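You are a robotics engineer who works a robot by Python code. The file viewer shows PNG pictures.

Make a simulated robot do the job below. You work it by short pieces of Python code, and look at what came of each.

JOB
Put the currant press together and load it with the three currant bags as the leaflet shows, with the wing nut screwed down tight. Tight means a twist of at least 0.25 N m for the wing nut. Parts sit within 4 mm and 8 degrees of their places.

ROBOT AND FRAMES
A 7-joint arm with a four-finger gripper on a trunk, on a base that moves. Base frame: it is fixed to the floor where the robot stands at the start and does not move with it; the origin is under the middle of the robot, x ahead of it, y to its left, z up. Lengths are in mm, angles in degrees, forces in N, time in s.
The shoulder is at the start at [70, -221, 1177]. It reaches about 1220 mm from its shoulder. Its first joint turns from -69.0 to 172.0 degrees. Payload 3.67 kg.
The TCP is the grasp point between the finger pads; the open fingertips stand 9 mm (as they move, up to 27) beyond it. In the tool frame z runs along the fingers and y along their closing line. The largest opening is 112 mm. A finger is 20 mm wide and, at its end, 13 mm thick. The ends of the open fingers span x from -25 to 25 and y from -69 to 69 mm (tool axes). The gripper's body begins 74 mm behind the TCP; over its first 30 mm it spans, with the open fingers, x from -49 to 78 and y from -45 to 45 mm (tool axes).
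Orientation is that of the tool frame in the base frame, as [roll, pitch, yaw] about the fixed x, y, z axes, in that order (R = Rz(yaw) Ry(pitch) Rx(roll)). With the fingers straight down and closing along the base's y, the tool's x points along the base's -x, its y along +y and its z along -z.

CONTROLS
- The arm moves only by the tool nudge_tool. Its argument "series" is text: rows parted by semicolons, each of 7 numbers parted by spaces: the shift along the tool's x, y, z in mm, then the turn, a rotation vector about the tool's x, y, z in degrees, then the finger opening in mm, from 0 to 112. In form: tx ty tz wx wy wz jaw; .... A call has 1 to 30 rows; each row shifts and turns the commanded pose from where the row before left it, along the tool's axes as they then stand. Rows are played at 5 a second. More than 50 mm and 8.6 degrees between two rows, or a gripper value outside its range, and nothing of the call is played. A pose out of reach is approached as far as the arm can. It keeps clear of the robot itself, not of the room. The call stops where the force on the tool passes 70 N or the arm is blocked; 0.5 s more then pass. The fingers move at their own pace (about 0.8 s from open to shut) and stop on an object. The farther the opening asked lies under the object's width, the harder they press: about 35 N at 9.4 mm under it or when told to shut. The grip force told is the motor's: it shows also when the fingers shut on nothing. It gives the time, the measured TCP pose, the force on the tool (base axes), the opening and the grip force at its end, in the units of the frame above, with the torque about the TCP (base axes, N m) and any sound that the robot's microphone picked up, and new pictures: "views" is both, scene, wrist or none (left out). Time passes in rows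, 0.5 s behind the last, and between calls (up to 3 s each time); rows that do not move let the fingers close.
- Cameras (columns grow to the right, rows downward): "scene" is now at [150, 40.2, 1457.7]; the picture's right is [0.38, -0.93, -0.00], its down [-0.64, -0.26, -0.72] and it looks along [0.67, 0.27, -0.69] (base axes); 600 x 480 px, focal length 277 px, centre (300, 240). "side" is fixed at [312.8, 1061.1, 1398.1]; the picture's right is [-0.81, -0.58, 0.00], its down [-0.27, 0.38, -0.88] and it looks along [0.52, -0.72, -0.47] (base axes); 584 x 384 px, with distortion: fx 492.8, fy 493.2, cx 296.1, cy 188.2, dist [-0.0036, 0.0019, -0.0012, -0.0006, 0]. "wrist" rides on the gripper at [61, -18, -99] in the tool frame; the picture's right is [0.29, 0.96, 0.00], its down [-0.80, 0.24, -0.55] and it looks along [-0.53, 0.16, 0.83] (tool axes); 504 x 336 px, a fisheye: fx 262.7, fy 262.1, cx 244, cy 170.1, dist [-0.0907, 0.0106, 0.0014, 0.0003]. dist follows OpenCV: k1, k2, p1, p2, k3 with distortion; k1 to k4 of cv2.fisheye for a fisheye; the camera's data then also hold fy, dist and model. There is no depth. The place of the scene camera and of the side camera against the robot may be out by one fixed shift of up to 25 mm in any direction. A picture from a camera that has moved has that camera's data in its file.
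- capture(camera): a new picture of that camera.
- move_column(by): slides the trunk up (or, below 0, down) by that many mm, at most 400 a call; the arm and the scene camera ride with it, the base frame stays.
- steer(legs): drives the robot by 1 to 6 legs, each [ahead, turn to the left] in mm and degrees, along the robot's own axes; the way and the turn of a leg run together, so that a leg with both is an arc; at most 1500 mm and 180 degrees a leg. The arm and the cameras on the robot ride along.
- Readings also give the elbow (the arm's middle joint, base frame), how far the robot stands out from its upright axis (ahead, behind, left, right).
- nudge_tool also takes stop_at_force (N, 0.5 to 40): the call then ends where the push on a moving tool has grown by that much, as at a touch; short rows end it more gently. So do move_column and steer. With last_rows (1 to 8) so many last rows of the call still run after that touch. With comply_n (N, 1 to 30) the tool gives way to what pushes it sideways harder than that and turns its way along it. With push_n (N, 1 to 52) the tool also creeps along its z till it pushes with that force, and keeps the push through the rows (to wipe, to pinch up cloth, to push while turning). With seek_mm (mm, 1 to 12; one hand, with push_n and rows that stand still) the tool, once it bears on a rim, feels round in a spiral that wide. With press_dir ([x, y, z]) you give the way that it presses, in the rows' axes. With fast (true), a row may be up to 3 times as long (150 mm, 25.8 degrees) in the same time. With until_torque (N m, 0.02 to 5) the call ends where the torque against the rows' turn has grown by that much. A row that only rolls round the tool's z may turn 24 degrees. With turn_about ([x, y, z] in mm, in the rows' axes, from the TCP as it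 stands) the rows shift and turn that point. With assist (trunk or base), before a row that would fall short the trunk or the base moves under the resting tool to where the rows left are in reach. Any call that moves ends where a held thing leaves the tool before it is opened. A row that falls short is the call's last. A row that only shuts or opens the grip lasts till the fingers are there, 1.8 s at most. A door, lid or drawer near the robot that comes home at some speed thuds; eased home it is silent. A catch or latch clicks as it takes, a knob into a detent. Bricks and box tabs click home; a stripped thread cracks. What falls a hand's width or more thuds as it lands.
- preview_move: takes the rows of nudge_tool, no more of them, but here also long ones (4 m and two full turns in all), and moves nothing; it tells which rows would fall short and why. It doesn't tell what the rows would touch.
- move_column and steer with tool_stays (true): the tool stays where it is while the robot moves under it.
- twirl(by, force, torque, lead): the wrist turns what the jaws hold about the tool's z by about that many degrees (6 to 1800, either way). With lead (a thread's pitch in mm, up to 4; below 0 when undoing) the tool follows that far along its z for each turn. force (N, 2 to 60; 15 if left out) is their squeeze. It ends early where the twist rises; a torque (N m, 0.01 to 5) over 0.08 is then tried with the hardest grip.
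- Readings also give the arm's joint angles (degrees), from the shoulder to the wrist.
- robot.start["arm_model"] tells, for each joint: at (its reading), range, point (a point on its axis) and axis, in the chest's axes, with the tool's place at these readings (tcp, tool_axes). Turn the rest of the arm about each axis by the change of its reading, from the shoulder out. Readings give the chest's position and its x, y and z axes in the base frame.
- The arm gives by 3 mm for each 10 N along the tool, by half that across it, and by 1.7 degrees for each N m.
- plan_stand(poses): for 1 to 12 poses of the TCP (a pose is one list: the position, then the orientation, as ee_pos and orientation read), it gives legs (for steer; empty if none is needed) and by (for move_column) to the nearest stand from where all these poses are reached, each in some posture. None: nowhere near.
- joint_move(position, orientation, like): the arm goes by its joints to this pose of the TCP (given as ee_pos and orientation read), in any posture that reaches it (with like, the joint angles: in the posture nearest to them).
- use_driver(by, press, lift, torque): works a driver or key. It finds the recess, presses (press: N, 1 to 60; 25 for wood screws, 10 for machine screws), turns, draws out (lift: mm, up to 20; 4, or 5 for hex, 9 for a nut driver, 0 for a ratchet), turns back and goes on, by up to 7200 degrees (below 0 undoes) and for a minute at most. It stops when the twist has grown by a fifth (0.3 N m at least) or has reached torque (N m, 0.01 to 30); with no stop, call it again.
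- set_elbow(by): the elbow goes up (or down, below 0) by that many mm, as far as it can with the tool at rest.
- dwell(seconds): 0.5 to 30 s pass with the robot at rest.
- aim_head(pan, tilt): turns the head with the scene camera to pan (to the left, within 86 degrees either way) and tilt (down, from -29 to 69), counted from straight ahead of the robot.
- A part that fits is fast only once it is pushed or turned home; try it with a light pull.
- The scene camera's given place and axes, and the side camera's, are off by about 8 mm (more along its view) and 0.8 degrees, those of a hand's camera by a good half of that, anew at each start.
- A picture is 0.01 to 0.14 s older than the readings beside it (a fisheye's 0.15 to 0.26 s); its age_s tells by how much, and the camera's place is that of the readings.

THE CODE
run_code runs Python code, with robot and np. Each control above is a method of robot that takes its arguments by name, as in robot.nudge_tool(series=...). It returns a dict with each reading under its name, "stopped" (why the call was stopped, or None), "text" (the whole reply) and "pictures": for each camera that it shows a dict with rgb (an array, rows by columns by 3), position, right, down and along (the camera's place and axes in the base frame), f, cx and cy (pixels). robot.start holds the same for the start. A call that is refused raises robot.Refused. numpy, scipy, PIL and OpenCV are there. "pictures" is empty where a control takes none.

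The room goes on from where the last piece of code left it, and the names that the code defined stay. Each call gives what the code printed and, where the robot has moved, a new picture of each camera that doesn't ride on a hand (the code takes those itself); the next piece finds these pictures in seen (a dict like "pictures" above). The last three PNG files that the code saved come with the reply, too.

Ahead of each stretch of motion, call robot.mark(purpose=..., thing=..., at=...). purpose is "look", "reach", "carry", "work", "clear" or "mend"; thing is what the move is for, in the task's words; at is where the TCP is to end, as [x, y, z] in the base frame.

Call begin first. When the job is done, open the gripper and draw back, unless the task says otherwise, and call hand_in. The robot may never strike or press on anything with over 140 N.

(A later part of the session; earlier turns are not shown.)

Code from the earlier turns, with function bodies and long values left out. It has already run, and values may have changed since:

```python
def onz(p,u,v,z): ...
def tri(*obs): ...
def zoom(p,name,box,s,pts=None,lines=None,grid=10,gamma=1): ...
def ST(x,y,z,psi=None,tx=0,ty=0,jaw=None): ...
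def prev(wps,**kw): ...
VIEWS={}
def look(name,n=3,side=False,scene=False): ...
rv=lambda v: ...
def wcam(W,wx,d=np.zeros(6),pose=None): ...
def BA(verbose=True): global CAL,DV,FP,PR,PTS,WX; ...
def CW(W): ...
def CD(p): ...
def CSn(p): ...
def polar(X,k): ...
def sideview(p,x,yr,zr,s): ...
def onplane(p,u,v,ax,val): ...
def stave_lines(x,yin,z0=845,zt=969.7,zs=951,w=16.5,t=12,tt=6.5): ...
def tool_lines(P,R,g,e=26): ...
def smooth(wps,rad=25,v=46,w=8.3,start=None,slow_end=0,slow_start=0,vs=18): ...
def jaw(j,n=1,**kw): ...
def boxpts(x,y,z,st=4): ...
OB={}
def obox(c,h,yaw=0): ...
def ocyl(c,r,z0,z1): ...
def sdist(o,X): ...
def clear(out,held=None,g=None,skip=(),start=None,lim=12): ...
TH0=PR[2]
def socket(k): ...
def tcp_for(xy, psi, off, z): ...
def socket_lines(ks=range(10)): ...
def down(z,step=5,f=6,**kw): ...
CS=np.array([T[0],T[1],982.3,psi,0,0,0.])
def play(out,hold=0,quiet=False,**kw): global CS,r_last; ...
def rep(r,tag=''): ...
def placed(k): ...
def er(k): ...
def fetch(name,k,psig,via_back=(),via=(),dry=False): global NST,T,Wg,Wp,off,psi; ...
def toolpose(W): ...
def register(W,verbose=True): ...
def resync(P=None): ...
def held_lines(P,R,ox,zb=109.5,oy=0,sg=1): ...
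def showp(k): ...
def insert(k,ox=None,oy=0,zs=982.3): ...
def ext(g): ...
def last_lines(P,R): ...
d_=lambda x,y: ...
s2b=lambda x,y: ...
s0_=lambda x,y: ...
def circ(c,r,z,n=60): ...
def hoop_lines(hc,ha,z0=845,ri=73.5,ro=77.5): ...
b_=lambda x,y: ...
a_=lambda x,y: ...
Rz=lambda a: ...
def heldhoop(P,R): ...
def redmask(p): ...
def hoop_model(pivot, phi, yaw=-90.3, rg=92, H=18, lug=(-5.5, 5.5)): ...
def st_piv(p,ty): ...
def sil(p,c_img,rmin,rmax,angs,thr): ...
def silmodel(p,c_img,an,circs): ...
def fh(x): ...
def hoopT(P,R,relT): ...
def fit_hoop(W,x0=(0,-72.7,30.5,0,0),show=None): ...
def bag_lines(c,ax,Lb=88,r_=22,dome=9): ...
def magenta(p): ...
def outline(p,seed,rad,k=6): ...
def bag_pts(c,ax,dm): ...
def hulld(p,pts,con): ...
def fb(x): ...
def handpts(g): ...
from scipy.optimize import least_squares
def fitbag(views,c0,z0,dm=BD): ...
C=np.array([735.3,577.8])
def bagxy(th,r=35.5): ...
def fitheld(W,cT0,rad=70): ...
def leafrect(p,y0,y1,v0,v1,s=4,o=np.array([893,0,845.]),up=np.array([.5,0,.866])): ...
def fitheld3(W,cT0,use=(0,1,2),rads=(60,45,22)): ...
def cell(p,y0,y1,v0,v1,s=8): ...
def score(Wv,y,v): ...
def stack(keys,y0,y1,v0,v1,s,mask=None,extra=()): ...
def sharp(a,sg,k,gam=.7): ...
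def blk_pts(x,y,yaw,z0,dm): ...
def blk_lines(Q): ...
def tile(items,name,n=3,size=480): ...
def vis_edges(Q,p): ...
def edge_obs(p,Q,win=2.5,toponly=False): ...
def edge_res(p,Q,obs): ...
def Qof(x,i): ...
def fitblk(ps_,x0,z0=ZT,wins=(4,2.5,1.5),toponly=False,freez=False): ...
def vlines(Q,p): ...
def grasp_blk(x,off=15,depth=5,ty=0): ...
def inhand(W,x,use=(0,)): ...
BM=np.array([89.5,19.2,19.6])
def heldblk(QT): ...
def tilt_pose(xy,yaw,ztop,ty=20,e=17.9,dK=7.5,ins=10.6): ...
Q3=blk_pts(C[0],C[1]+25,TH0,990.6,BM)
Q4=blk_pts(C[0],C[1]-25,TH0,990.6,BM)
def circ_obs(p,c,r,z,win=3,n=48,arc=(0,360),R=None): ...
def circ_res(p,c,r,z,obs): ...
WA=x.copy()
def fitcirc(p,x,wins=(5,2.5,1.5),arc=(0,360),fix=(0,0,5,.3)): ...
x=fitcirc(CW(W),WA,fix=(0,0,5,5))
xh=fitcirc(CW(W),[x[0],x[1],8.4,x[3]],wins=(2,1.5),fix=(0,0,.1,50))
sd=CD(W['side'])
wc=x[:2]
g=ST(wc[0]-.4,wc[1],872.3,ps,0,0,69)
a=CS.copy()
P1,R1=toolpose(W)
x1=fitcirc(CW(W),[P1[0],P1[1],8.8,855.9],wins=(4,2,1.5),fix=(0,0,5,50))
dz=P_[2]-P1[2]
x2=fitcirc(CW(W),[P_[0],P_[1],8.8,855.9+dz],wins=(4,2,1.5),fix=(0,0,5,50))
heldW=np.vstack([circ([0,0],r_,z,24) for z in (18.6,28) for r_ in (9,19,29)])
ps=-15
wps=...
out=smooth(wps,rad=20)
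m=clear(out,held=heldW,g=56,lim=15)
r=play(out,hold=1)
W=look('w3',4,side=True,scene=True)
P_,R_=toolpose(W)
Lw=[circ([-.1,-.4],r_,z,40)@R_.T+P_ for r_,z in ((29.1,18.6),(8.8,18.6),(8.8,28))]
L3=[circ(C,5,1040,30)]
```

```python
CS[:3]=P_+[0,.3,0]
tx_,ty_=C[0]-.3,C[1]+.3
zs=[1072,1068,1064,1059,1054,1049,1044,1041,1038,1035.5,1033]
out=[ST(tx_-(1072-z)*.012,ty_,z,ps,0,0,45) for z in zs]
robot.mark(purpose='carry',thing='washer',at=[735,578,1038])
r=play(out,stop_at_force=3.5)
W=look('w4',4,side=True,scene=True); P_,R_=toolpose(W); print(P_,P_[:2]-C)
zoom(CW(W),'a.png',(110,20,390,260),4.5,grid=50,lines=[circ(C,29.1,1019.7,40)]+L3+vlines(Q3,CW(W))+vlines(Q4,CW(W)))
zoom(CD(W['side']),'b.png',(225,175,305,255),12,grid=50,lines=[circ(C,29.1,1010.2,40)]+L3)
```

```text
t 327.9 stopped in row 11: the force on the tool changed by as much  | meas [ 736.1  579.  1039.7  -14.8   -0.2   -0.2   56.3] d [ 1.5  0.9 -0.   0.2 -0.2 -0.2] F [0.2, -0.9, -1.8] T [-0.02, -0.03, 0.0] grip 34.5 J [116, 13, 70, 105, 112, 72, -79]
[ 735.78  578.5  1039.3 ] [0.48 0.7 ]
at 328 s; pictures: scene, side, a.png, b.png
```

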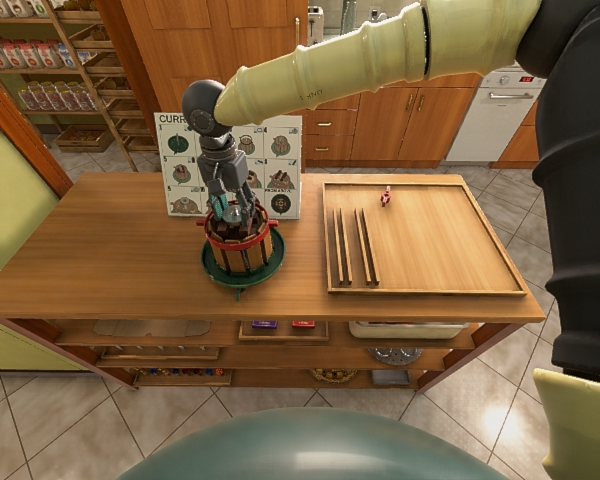

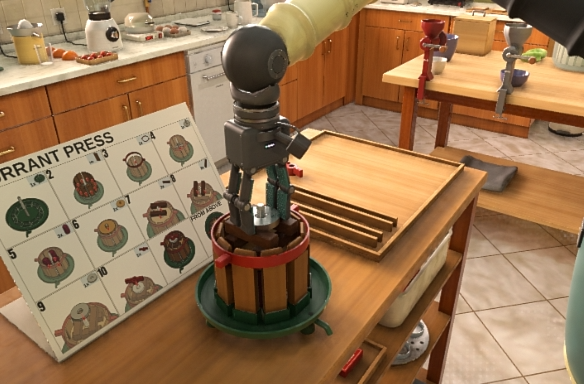

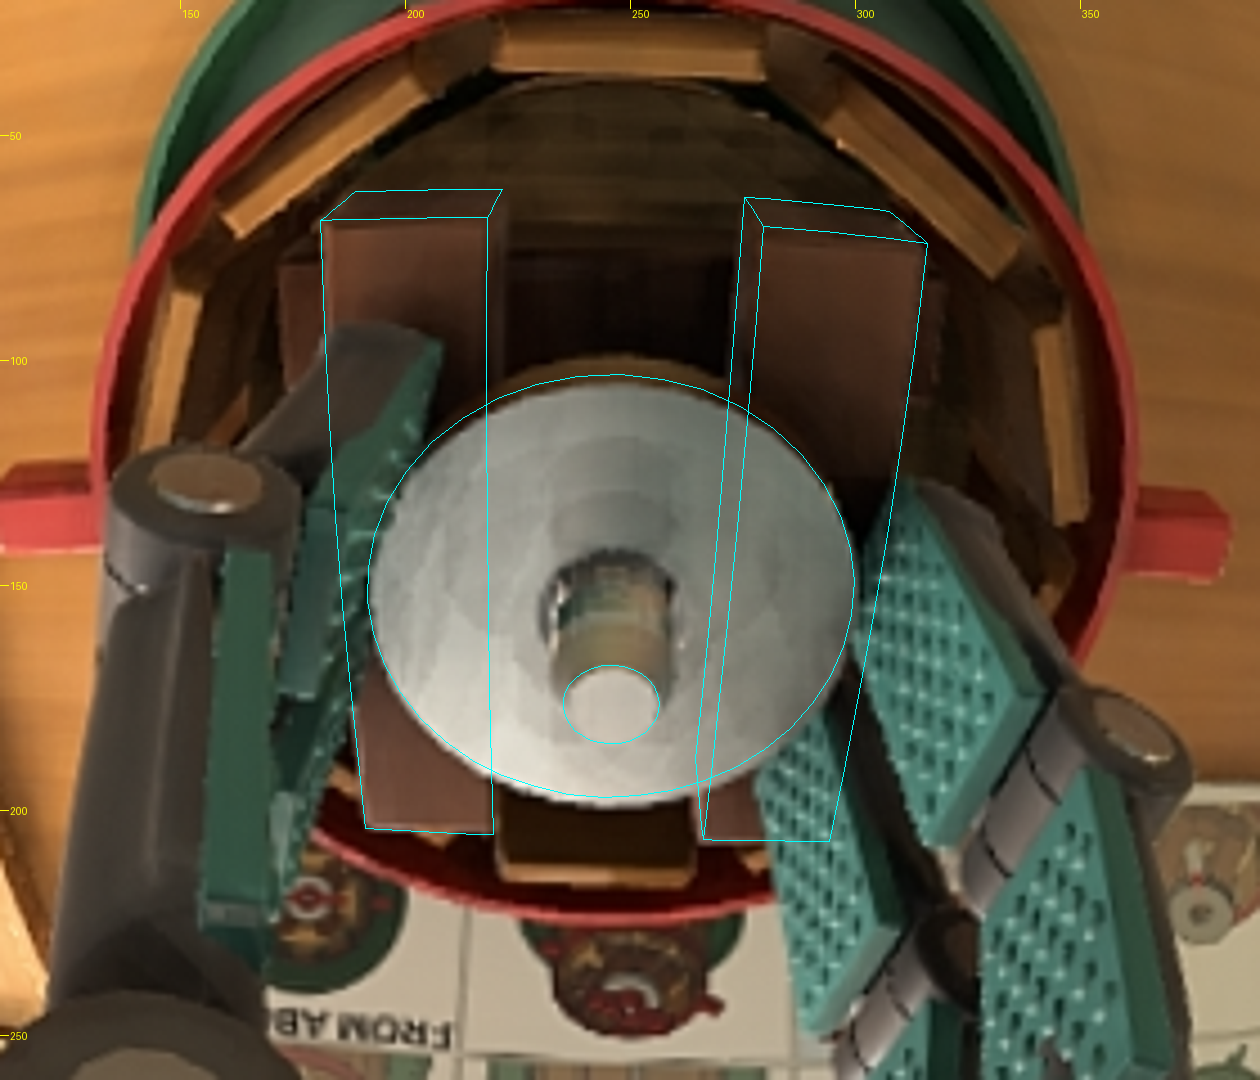

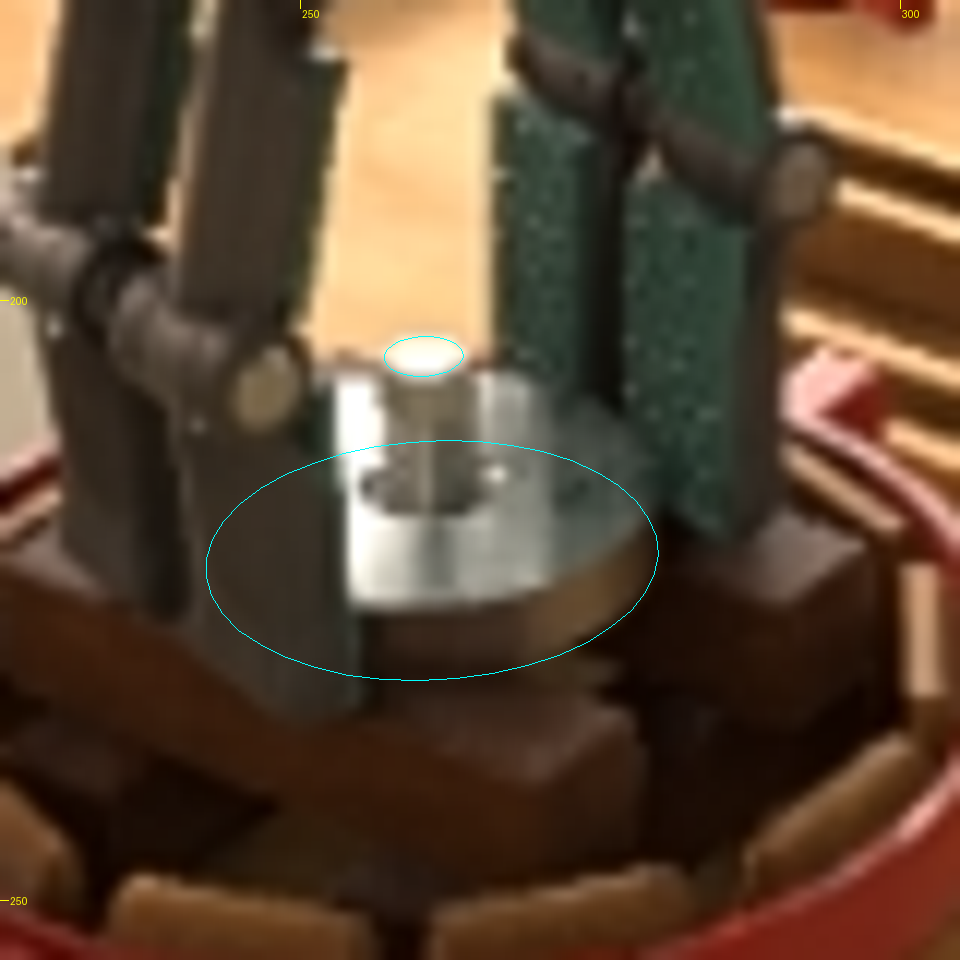

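```python
robot.mark(purpose='clear',thing='washer',at=[735,578,1085])
s=CS.copy(); s[2]-=.7; s2=s.copy(); s2[6]=68
r=play([s,s2])
CS[:3]=P_+[0,0,-.7]
OB['washer2']=ocyl(C,29.1,1010,1020)
nc=np.array([990.,148]); ps=-21
wps=[ST(CS[0],CS[1],1098,-15,0,0,68),ST(810,420,1075,-17,0,0,60),ST(nc[0]-12,nc[1]+20,960,ps,0,0,50),ST(nc[0],nc[1],910,ps,0,0,50)]
out=smooth(wps,rad=20,slow_start=8); m=clear(out,lim=12)
robot.mark(purpose='reach',thing='wing nut',at=[990,148,877])
r=play(out,hold=1)
W=look('u0',4,side=True,scene=True); P_,R_=toolpose(W); print(P_)
zoom(CW(W),'a.png',(170,40,330,230),6,grid=10,lines=[circ(nc,15,867,30),circ(nc,7,867,30),np.array([[1031.5,131.8,871],[950.9,162.5,871]])])
sd=CD(W['side'])
zoom(sd,'b.png',(205,185,325,290),9,grid=50,lines=vlines(Q3,sd)+vlines(Q4,sd)+[circ(C,29.1,1019.7,40)],gamma=.7)
zoom(sd,'c.png',(265,135,320,185),16,grid=10)
```

```text
t 328.5  | meas [ 736.5  578.8 1039.5  -14.8   -0.2   -0.2   68.2] d [ 1.9  0.7  0.5  0.2 -0.2 -0.2] F [0.5, 0.3, -0.1] T [0.0, -0.01, 0.0] grip 0.0 J [116, 13, 70, 105, 112, 72, -79]
rows 15 close: {('hand', 'washer2'): (5.6, 0)}
t 332.3  | meas [990.  145.6 910.1 -21.   -0.3  -0.1  49.4] d [ 0.  -2.4  0.1  0.  -0.3 -0.1] F [-0.1, 0.1, 0.1] T [0.04, 0.0, -0.02] grip 0.0 J [106, 41, 60, 84, 104, 72, -120]
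[990.38 145.76 910.55]
at 332 s; pictures: scene, side, a.png, b.png, c.png
```

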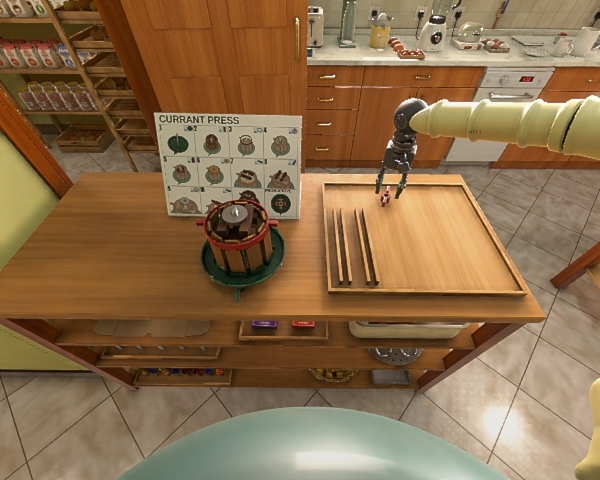

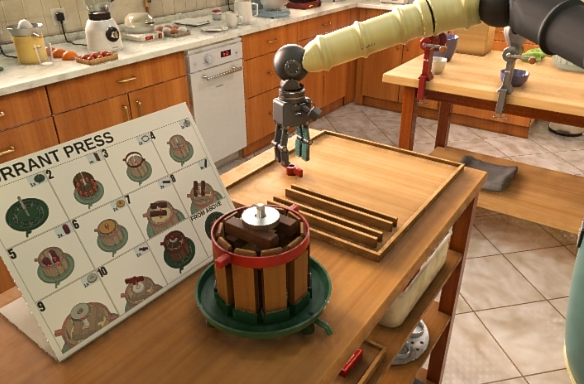

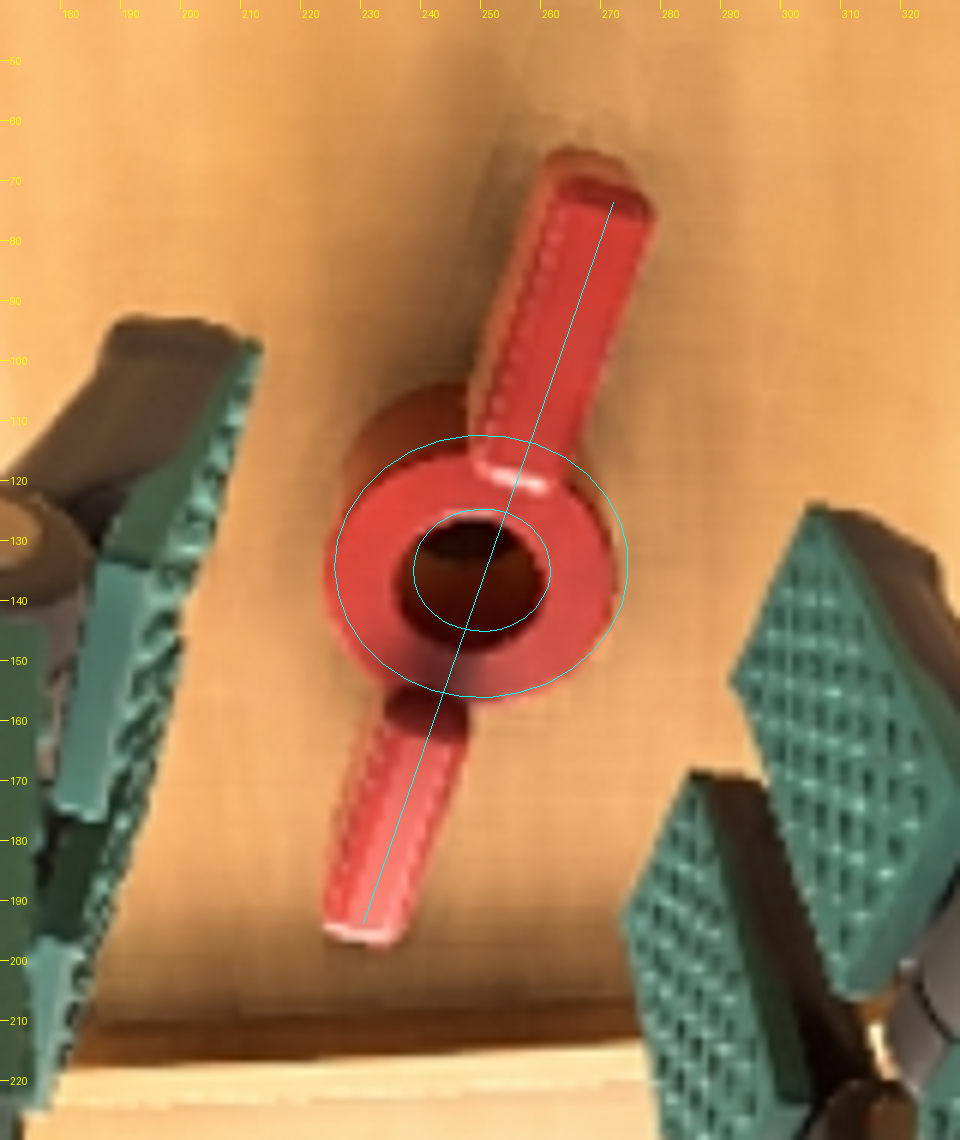

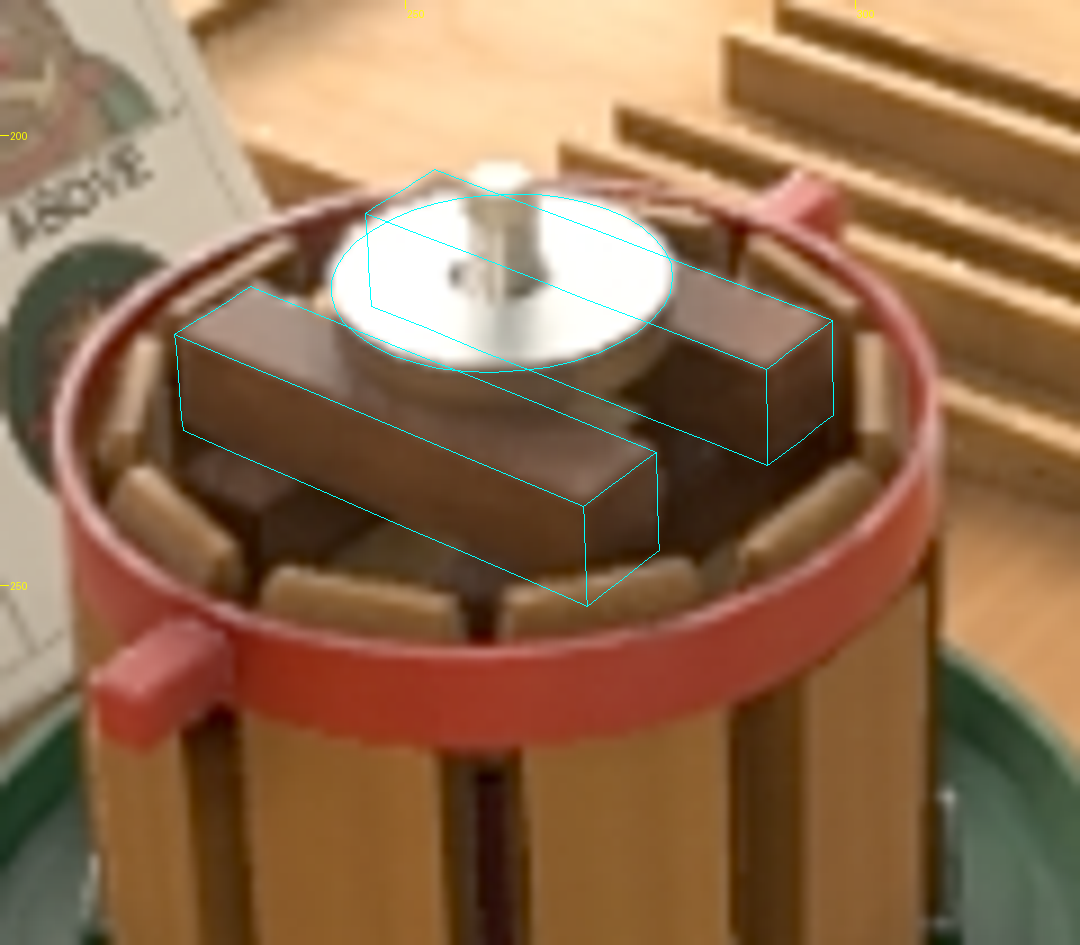

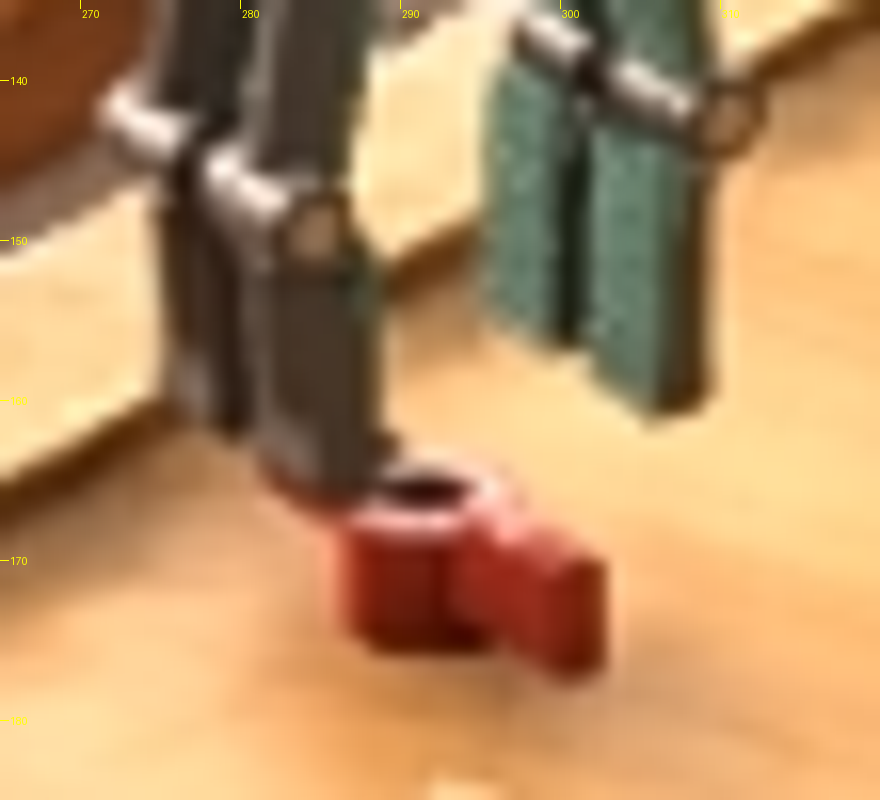

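```python
p=CW(W); X,e_=tri((p,248.3,137.4),(sd,291.5,165.6),(CW(VIEWS['f0']),90.3,63.7)); print(X,e_)
hc=onz(p,248.3,137.4,X[2]); a_=onz(p,270.5,75,X[2]+4); b_=onz(p,230,196,X[2]+4); hd=np.degrees(np.arctan2(*(b_-a_)[1::-1])); print(hc,a_,b_,hd)
CS[:3]=P_; ps=hd
g=ST(hc[0]-.4,hc[1],877.5,ps,0,0,42)
a=CS.copy(); out=[a+(g-a)*np.array([f,f,h,f,1,1,h]) for f,h in ((.8,.4),(1,.8),(1,1))]
g2=g.copy(); g2[6]=10
r=play(out+[g2,g2])
W=look('u1',3); P1,R1=toolpose(W); print(P1)
x1=fitcirc(CW(W),[P1[0],P1[1],7.6,X[2]],wins=(4,2,1.5),fix=(0,0,1,50)); print(x1,R1.T@(np.r_[x1[:2],x1[3]]-P1))
OB.pop('nut')
robot.mark(purpose='carry',thing='wing nut',at=[735,578,1065])
r=play([CS+[0,0,10,0,0,0,0],CS+[-2,4,30,0,0,0,0]],hold=1)
W=look('u2',3,side=True); P_,R_=toolpose(W)
dz=P_[2]-P1[2]
x2=fitcirc(CW(W),[P_[0],P_[1],7.6,X[2]+dz],wins=(4,2,1.5),fix=(0,0,1,50)); nT=R_.T@(np.r_[x2[:2],x2[3]]-P_); print(nT)
zoom(CW(W),'a.png',(150,50,350,260),5,grid=50,lines=[circ(x2[:2],15,x2[3],40),circ(x2[:2],15,x2[3]-21.5,40),circ(x2[:2],x2[2],x2[3],20)])
zoom(CD(W['side']),'b.png',(260,125,325,185),14,grid=50)
```

```text
[990.86 147.81 867.76] [[1.8, -0.4], [0.1, -0.3], [0.9, -0.1]]
[991.04 146.68 867.76] [951.46 161.43 871.76] [1032.77  131.26  871.76] -20.355532763107416
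t 334.0  | meas [990.7 148.4 878.1 -20.3  -0.2  -0.2  26.1] d [ 0.1  1.7  0.6  0.1 -0.2 -0.2] F [0.4, -0.5, 0.1] T [-0.02, 0.0, 0.02] grip 34.6 J [103, 41, 59, 84, 103, 70, -120]
[990.11 148.   877.63]
[991.44 147.49   7.77 867.76] [-1.39 -0.05  9.87]
t 335.2  | meas [986.9 151.7 906.4 -20.3  -0.2  -0.2  26.1] d [-1.7  1.  -1.1  0.1 -0.2 -0.2] F [-0.4, 0.6, -1.8] T [-0.03, 0.01, 0.01] grip 34.9 J [105, 41, 60, 85, 104, 71, -120]
[-1.23 -0.14  9.87]
at 335 s; pictures: scene, side, a.png, b.png
```

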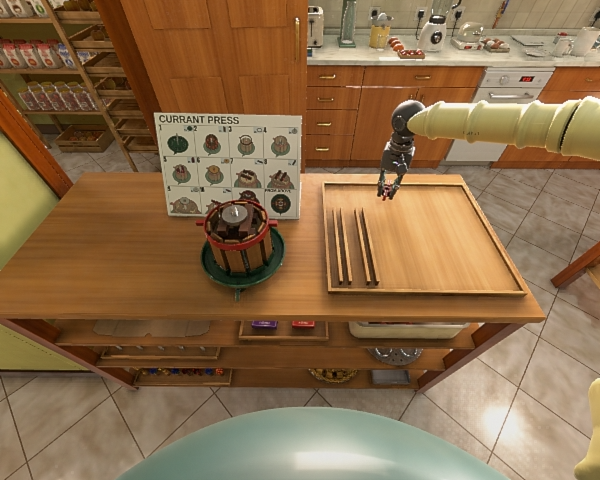

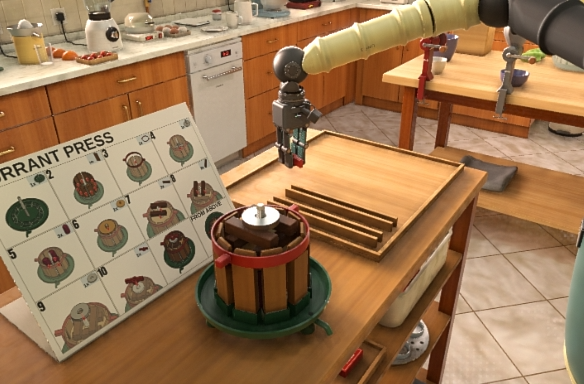

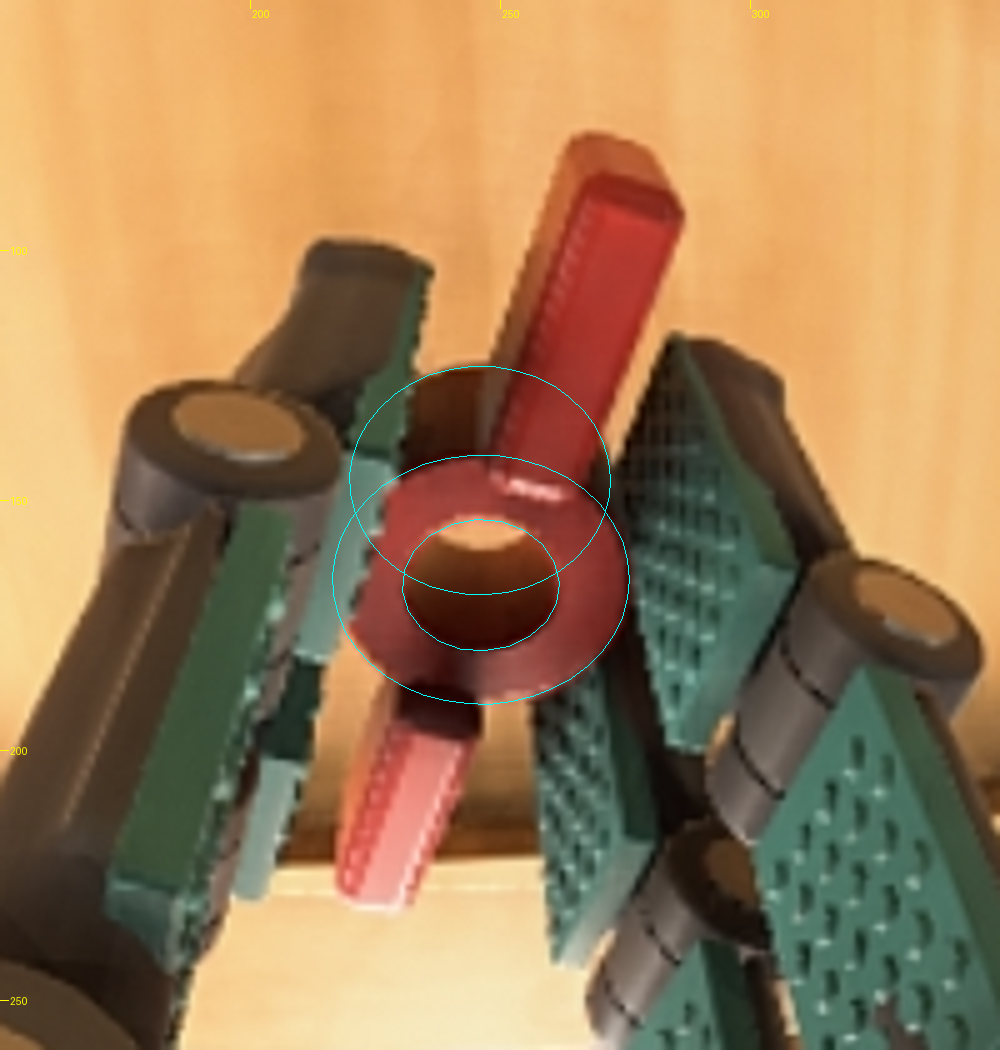

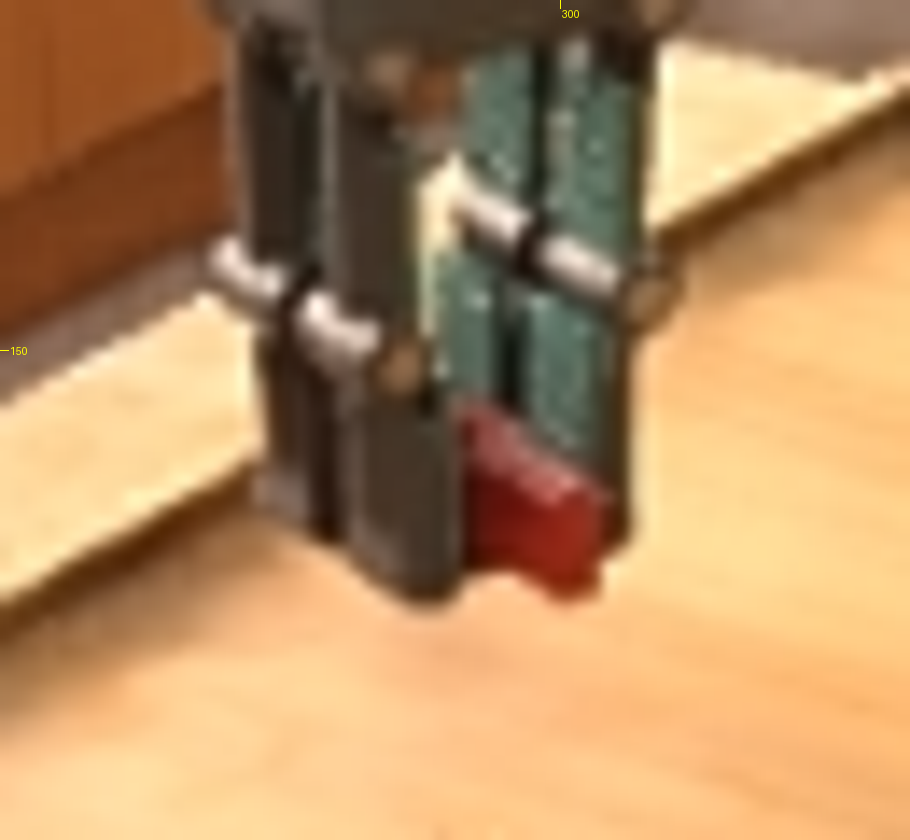

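```python
CS[:3]=(CS[:3]+P_)/2
print(robot.start['arm_model'] if isinstance(robot.start['arm_model'],str) else [(j.get('range')) for j in robot.start['arm_model'].get('joints',[])] if isinstance(robot.start['arm_model'],dict) and 'joints' in robot.start['arm_model'] else robot.start['arm_model'])
print([l for l in r['text'].split('\n') if 'allow' in l or 'angles' in l])
for p0 in (70,75):
    wps=[ST(975,190,975,-15,0,0,10),ST(790,430,1100,45,0,0,10),ST(C[0],C[1],1100,p0,0,0,10),ST(C[0],C[1],1062,p0,0,0,10)]+[ST(C[0],C[1],1062,p0-k*60,0,0,10) for k in range(1,7)]
    print(p0,prev(wps))
```

```text
{'at': [122.82, 5.88, 83.2, 108.15, 120.64, 77.87, -83.04], 'range': [[-66.0, 170.0], [-23.0, 147.0], [-147.0, 147.0], [2.0, 144.0], [-164.0, 164.0], [-115.0, 115.0], [-172.0, 172.0]], 'point': [[69.8, -136.0, 0.1], [69.8, -221.3, 0.1], [200.2, -237.3, 84.3], [509.9, -238.4, 279.0], [522.5, -81.7, 264.9], [483.9, 235.1, 196.3], [483.9, 235.1, 141.3]], 'axis': [[0.0, -1.0, 0.0001], [0.5422, -0.0001, -0.8403], [0.8358, -0.1023, 0.5393], [-0.5282, 0.1178, 0.8409], [-0.1183, 0.9705, -0.2103], [-0.9926, -0.1211, -0.0004], [0.0004, -0.0001, -1.0]], 'slides': [False, False, False, False, False, False, False], 'tcp': [484.0, 235.1, -25.2], 'tool_axes': [[-1.0, 0.0001, -0.0004], [0.0001, 1.0, -0.0001], [0.0004, -0.0001, -1.0]]}
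['joint angles: [105.4, 41.1, 59.7, 84.7, 104.1, 71.4, -119.6]', "joints allow a turn about the tool's z of: [320.0, -50.0]"]
70 every row is in reach
75 every row is in reach
at 335 s; pictures: scene, side
```

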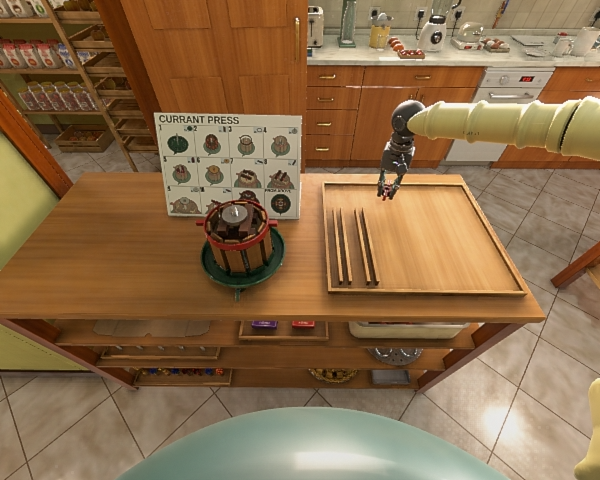

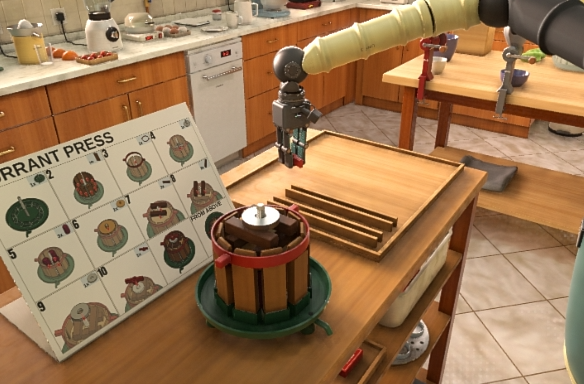

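```python
heldN=np.vstack([circ([0,0],r_,31.6,24) for r_ in (8,15)]+[np.linspace([-45,y,25],[45,y,25],12) for y in (-5,5)])
ps=70
wps=[ST(975,190,975,-12,0,0,10),ST(790,430,1098,42,0,0,10),ST(C[0]+3,C[1]-6,1098,ps-1,0,0,10),ST(C[0]+1,C[1],1077,ps,0,0,10)]
out=smooth(wps,rad=20); m=clear(out,held=heldN,g=26,lim=15)
assert m>4
robot.mark(purpose='carry',thing='wing nut',at=[735,578,1065])
r=play(out,hold=1); print([l for l in r['text'].split('\n') if 'allow' in l])
W=look('u3',4,side=True,scene=True); P_,R_=toolpose(W); print(P_,P_[:2]-C)
Ln=[circ([0,0],r_,z,40)@R_.T+P_ for r_,z in ((15,8),(7.6,8),(7.6,31.6))]
Lp=L3+[circ(C,29.1,1020,40)]+vlines(Q3,CW(W))+vlines(Q4,CW(W))
zoom(CW(W),'a.png',(110,20,390,260),4.5,grid=50,lines=Ln+Lp)
zoom(CD(W['side']),'b.png',(225,165,305,245),12,grid=50,lines=[circ([0,0],15,31.6,40)@R_.T+P_]+L3)
zoom(CSn(W['scene']),'c.png',(205,175,265,235),16,grid=50,lines=[circ([0,0],15,31.6,40)@R_.T+P_]+L3)
```

```text
rows 14 close: {('held', 'spindle'): (5.4, 13), ('hand', 'spindle'): (11.5, 13)}
t 338.4  | meas [ 736.1  580.9 1076.3   69.9    0.3   -0.1   26.1] d [-0.2  3.1 -0.7 -0.1  0.3 -0.1] F [0.5, -1.2, -2.0] T [0.02, -0.04, -0.02] grip 34.6 J [113, 15, 78, 104, 110, 80, -163]
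["joints allow a turn about the tool's z of: [360.0, -10.0]"]
[ 736.18  580.95 1076.53] [0.88 3.15]
at 338 s; pictures: scene, side, a.png, b.png, c.png
```

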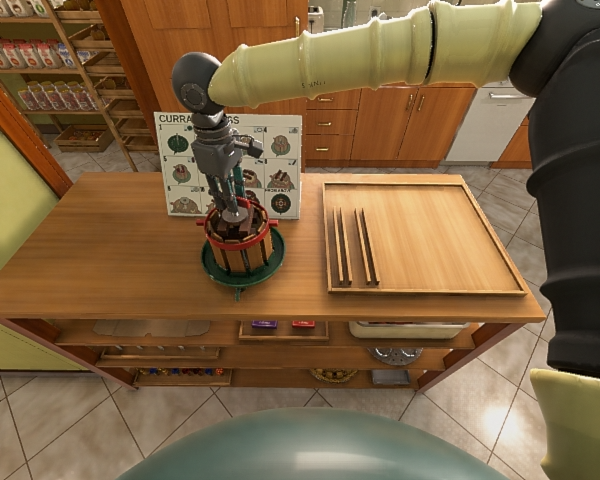

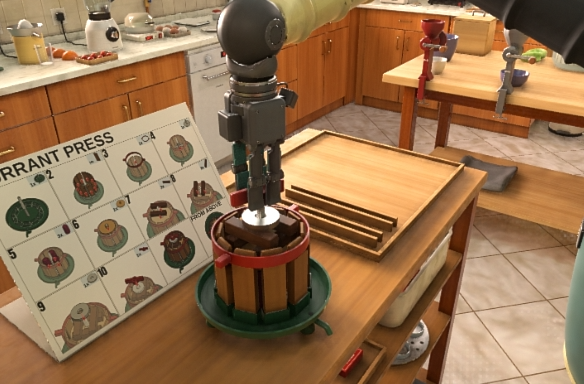

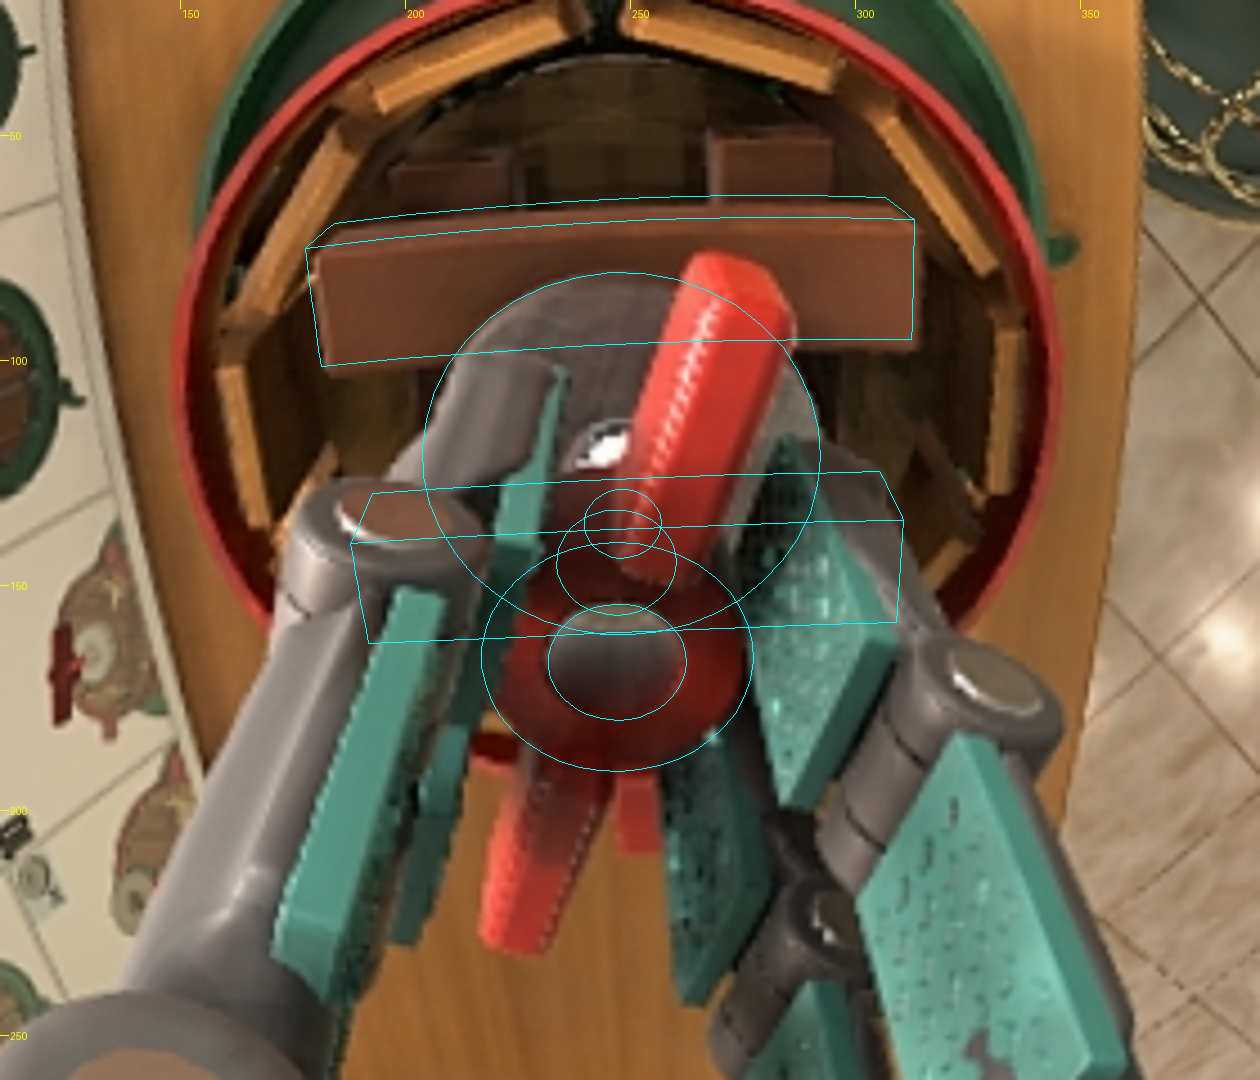

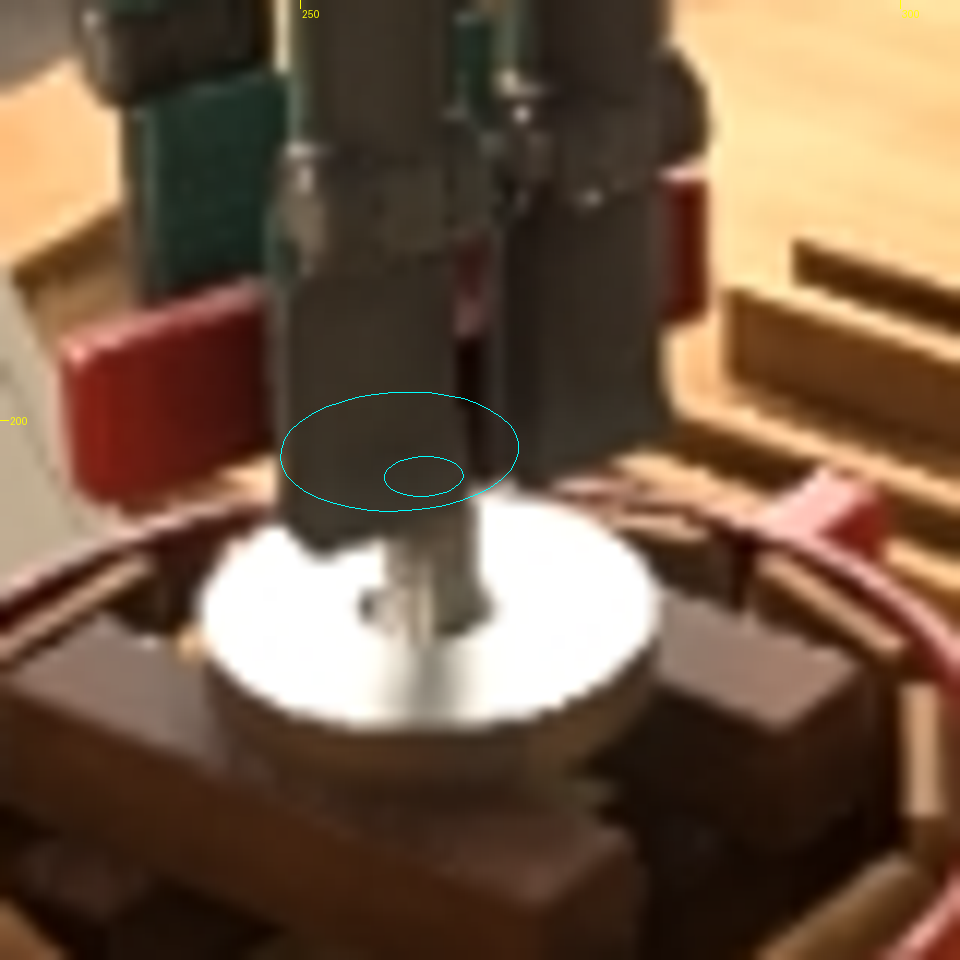

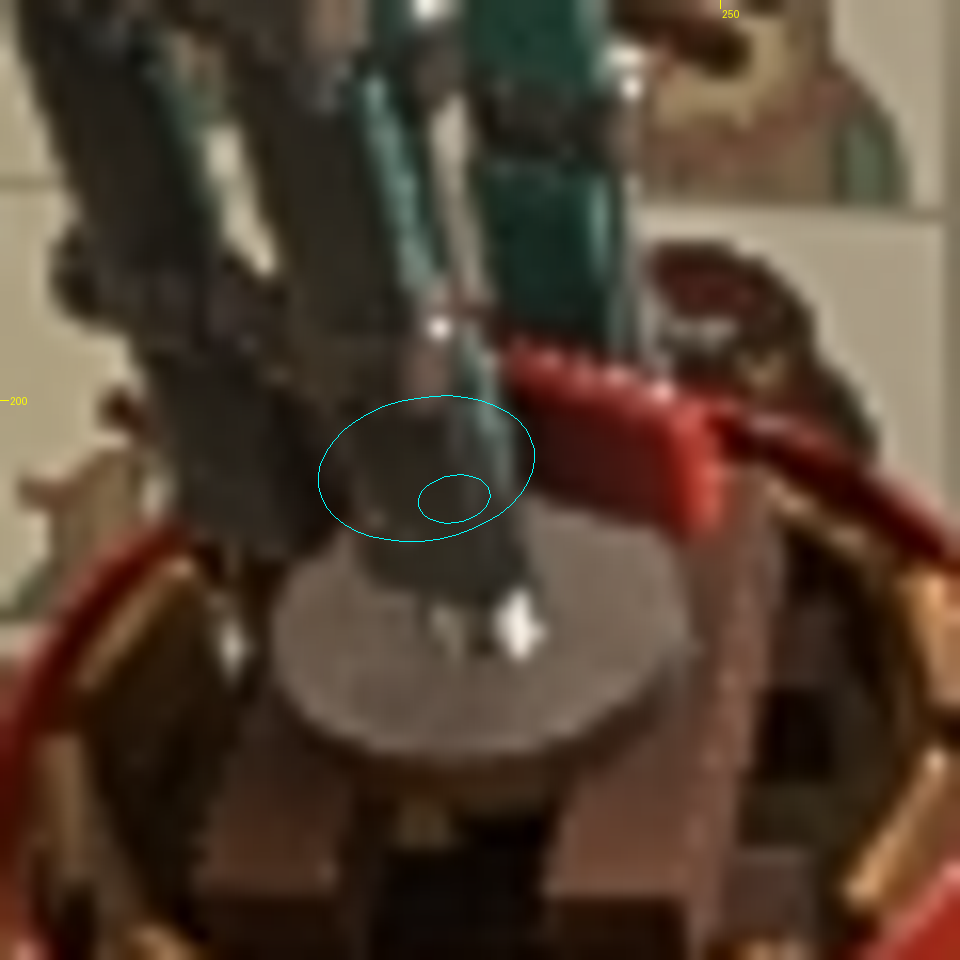

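```python
def hoop_mask(p):
    a=p['rgb'].astype(float); return a
def fit_hoop(p,c0,z=995,r0=76):
    return fitcirc(p,[c0[0],c0[1],r0,z],wins=(4,2.5,1.5),fix=(0,0,0,50))
for k,spx in (('b14',(260.2,145.6)),('w4',(245.8,176.7)),('b13',(251.5,136.3)),('u3',None)):
    p=CW(VIEWS[k]); off=np.zeros(2) if spx is None else onz(p,*spx,1040)[:2]-C
    b4=fitblk([p],[C[0],C[1]-25,TH0],990.6,toponly=True); b3=fitblk([p],[C[0],C[1]+25,TH0],990.6,toponly=True)
    print(k,'sp',off,'B4',(b4[:2]-C-off),b4[2].round(1),'B3',(b3[:2]-C-off),b3[2].round(1))
p=CW(VIEWS['u3']); x=fitcirc(p,[C[0],C[1],29.1,1020],wins=(4,2.5,1.5),arc=(200,330),fix=(0,0,50,50)); print(x[:2]-C)
zoom(p,'a.png',(160,40,330,140),8,grid=10,lines=[circ(x[:2],29.1,1020,40)]+vlines(blk_pts(*b4,BM),p))
```

```text
b14 sp [-1.19  0.96] B4 [-68.22 -25.57] -0.5 B3 [ 0.11 24.16] 0.0
w4 sp [-0.03 -0.02] B4 [  0.87 -24.05] -2.4 B3 [ 0.93 26.64] 3.5
b13 sp [0.33 0.67] B4 [ 76.27 -20.78] 14.5 B3 [ 0.41 24.46] -1.0
u3 sp [0. 0.] B4 [ -0.77 -27.08] -0.7 B3 [-142.87   21.61] -4.7
[-0.49 -0.16]
at 338 s; pictures: a.png
```

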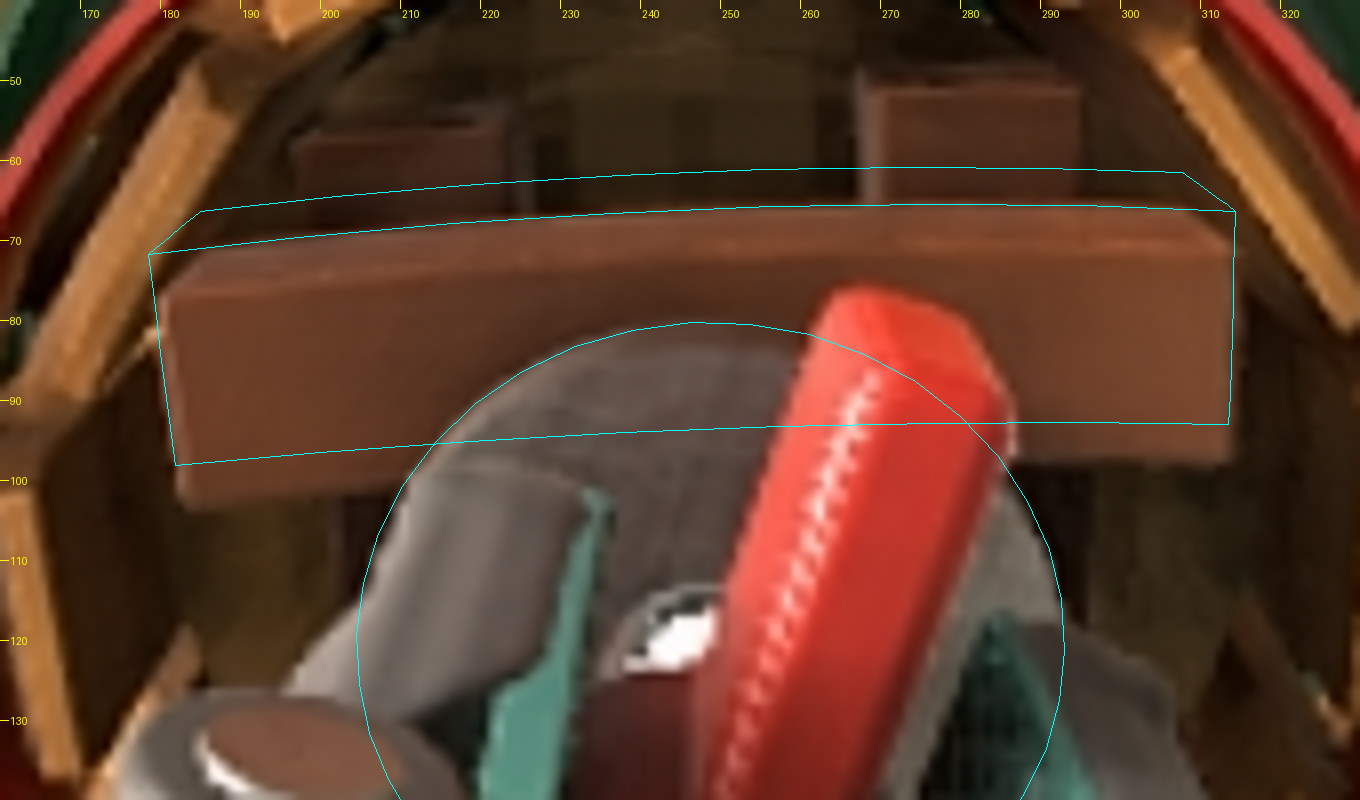

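```python
cs=np.array([onz(p,u,v,1010.2) for u,v in ((180.5,77),(182.8,103.2),(314,97.6),(314.3,70.8))]); print(cs[:,:2]-C, cs.mean(0)[:2]-C)
rim=np.array([onz(p,u,v,1020) for u,v in ((211,101),(218,93),(229,86.5),(240,83.3),(250,82.8),(258,84),(286,101),(290,110))])[:,:2]
print(least_squares(lambda c:np.linalg.norm(rim-c,axis=1)-29.1,C).x-C)
p4=CW(VIEWS['w4']); zoom(p4,'a.png',(170,50,330,220),7,grid=10)
sdp=CD(W['side'])
```

```text
[[ 43.02 -33.35]
 [ 43.98 -14.27]
 [-45.77 -13.67]
 [-45.59 -33.01]] [ -1.09 -23.58]
[0.01 1.33]
at 338 s; pictures: a.png
```

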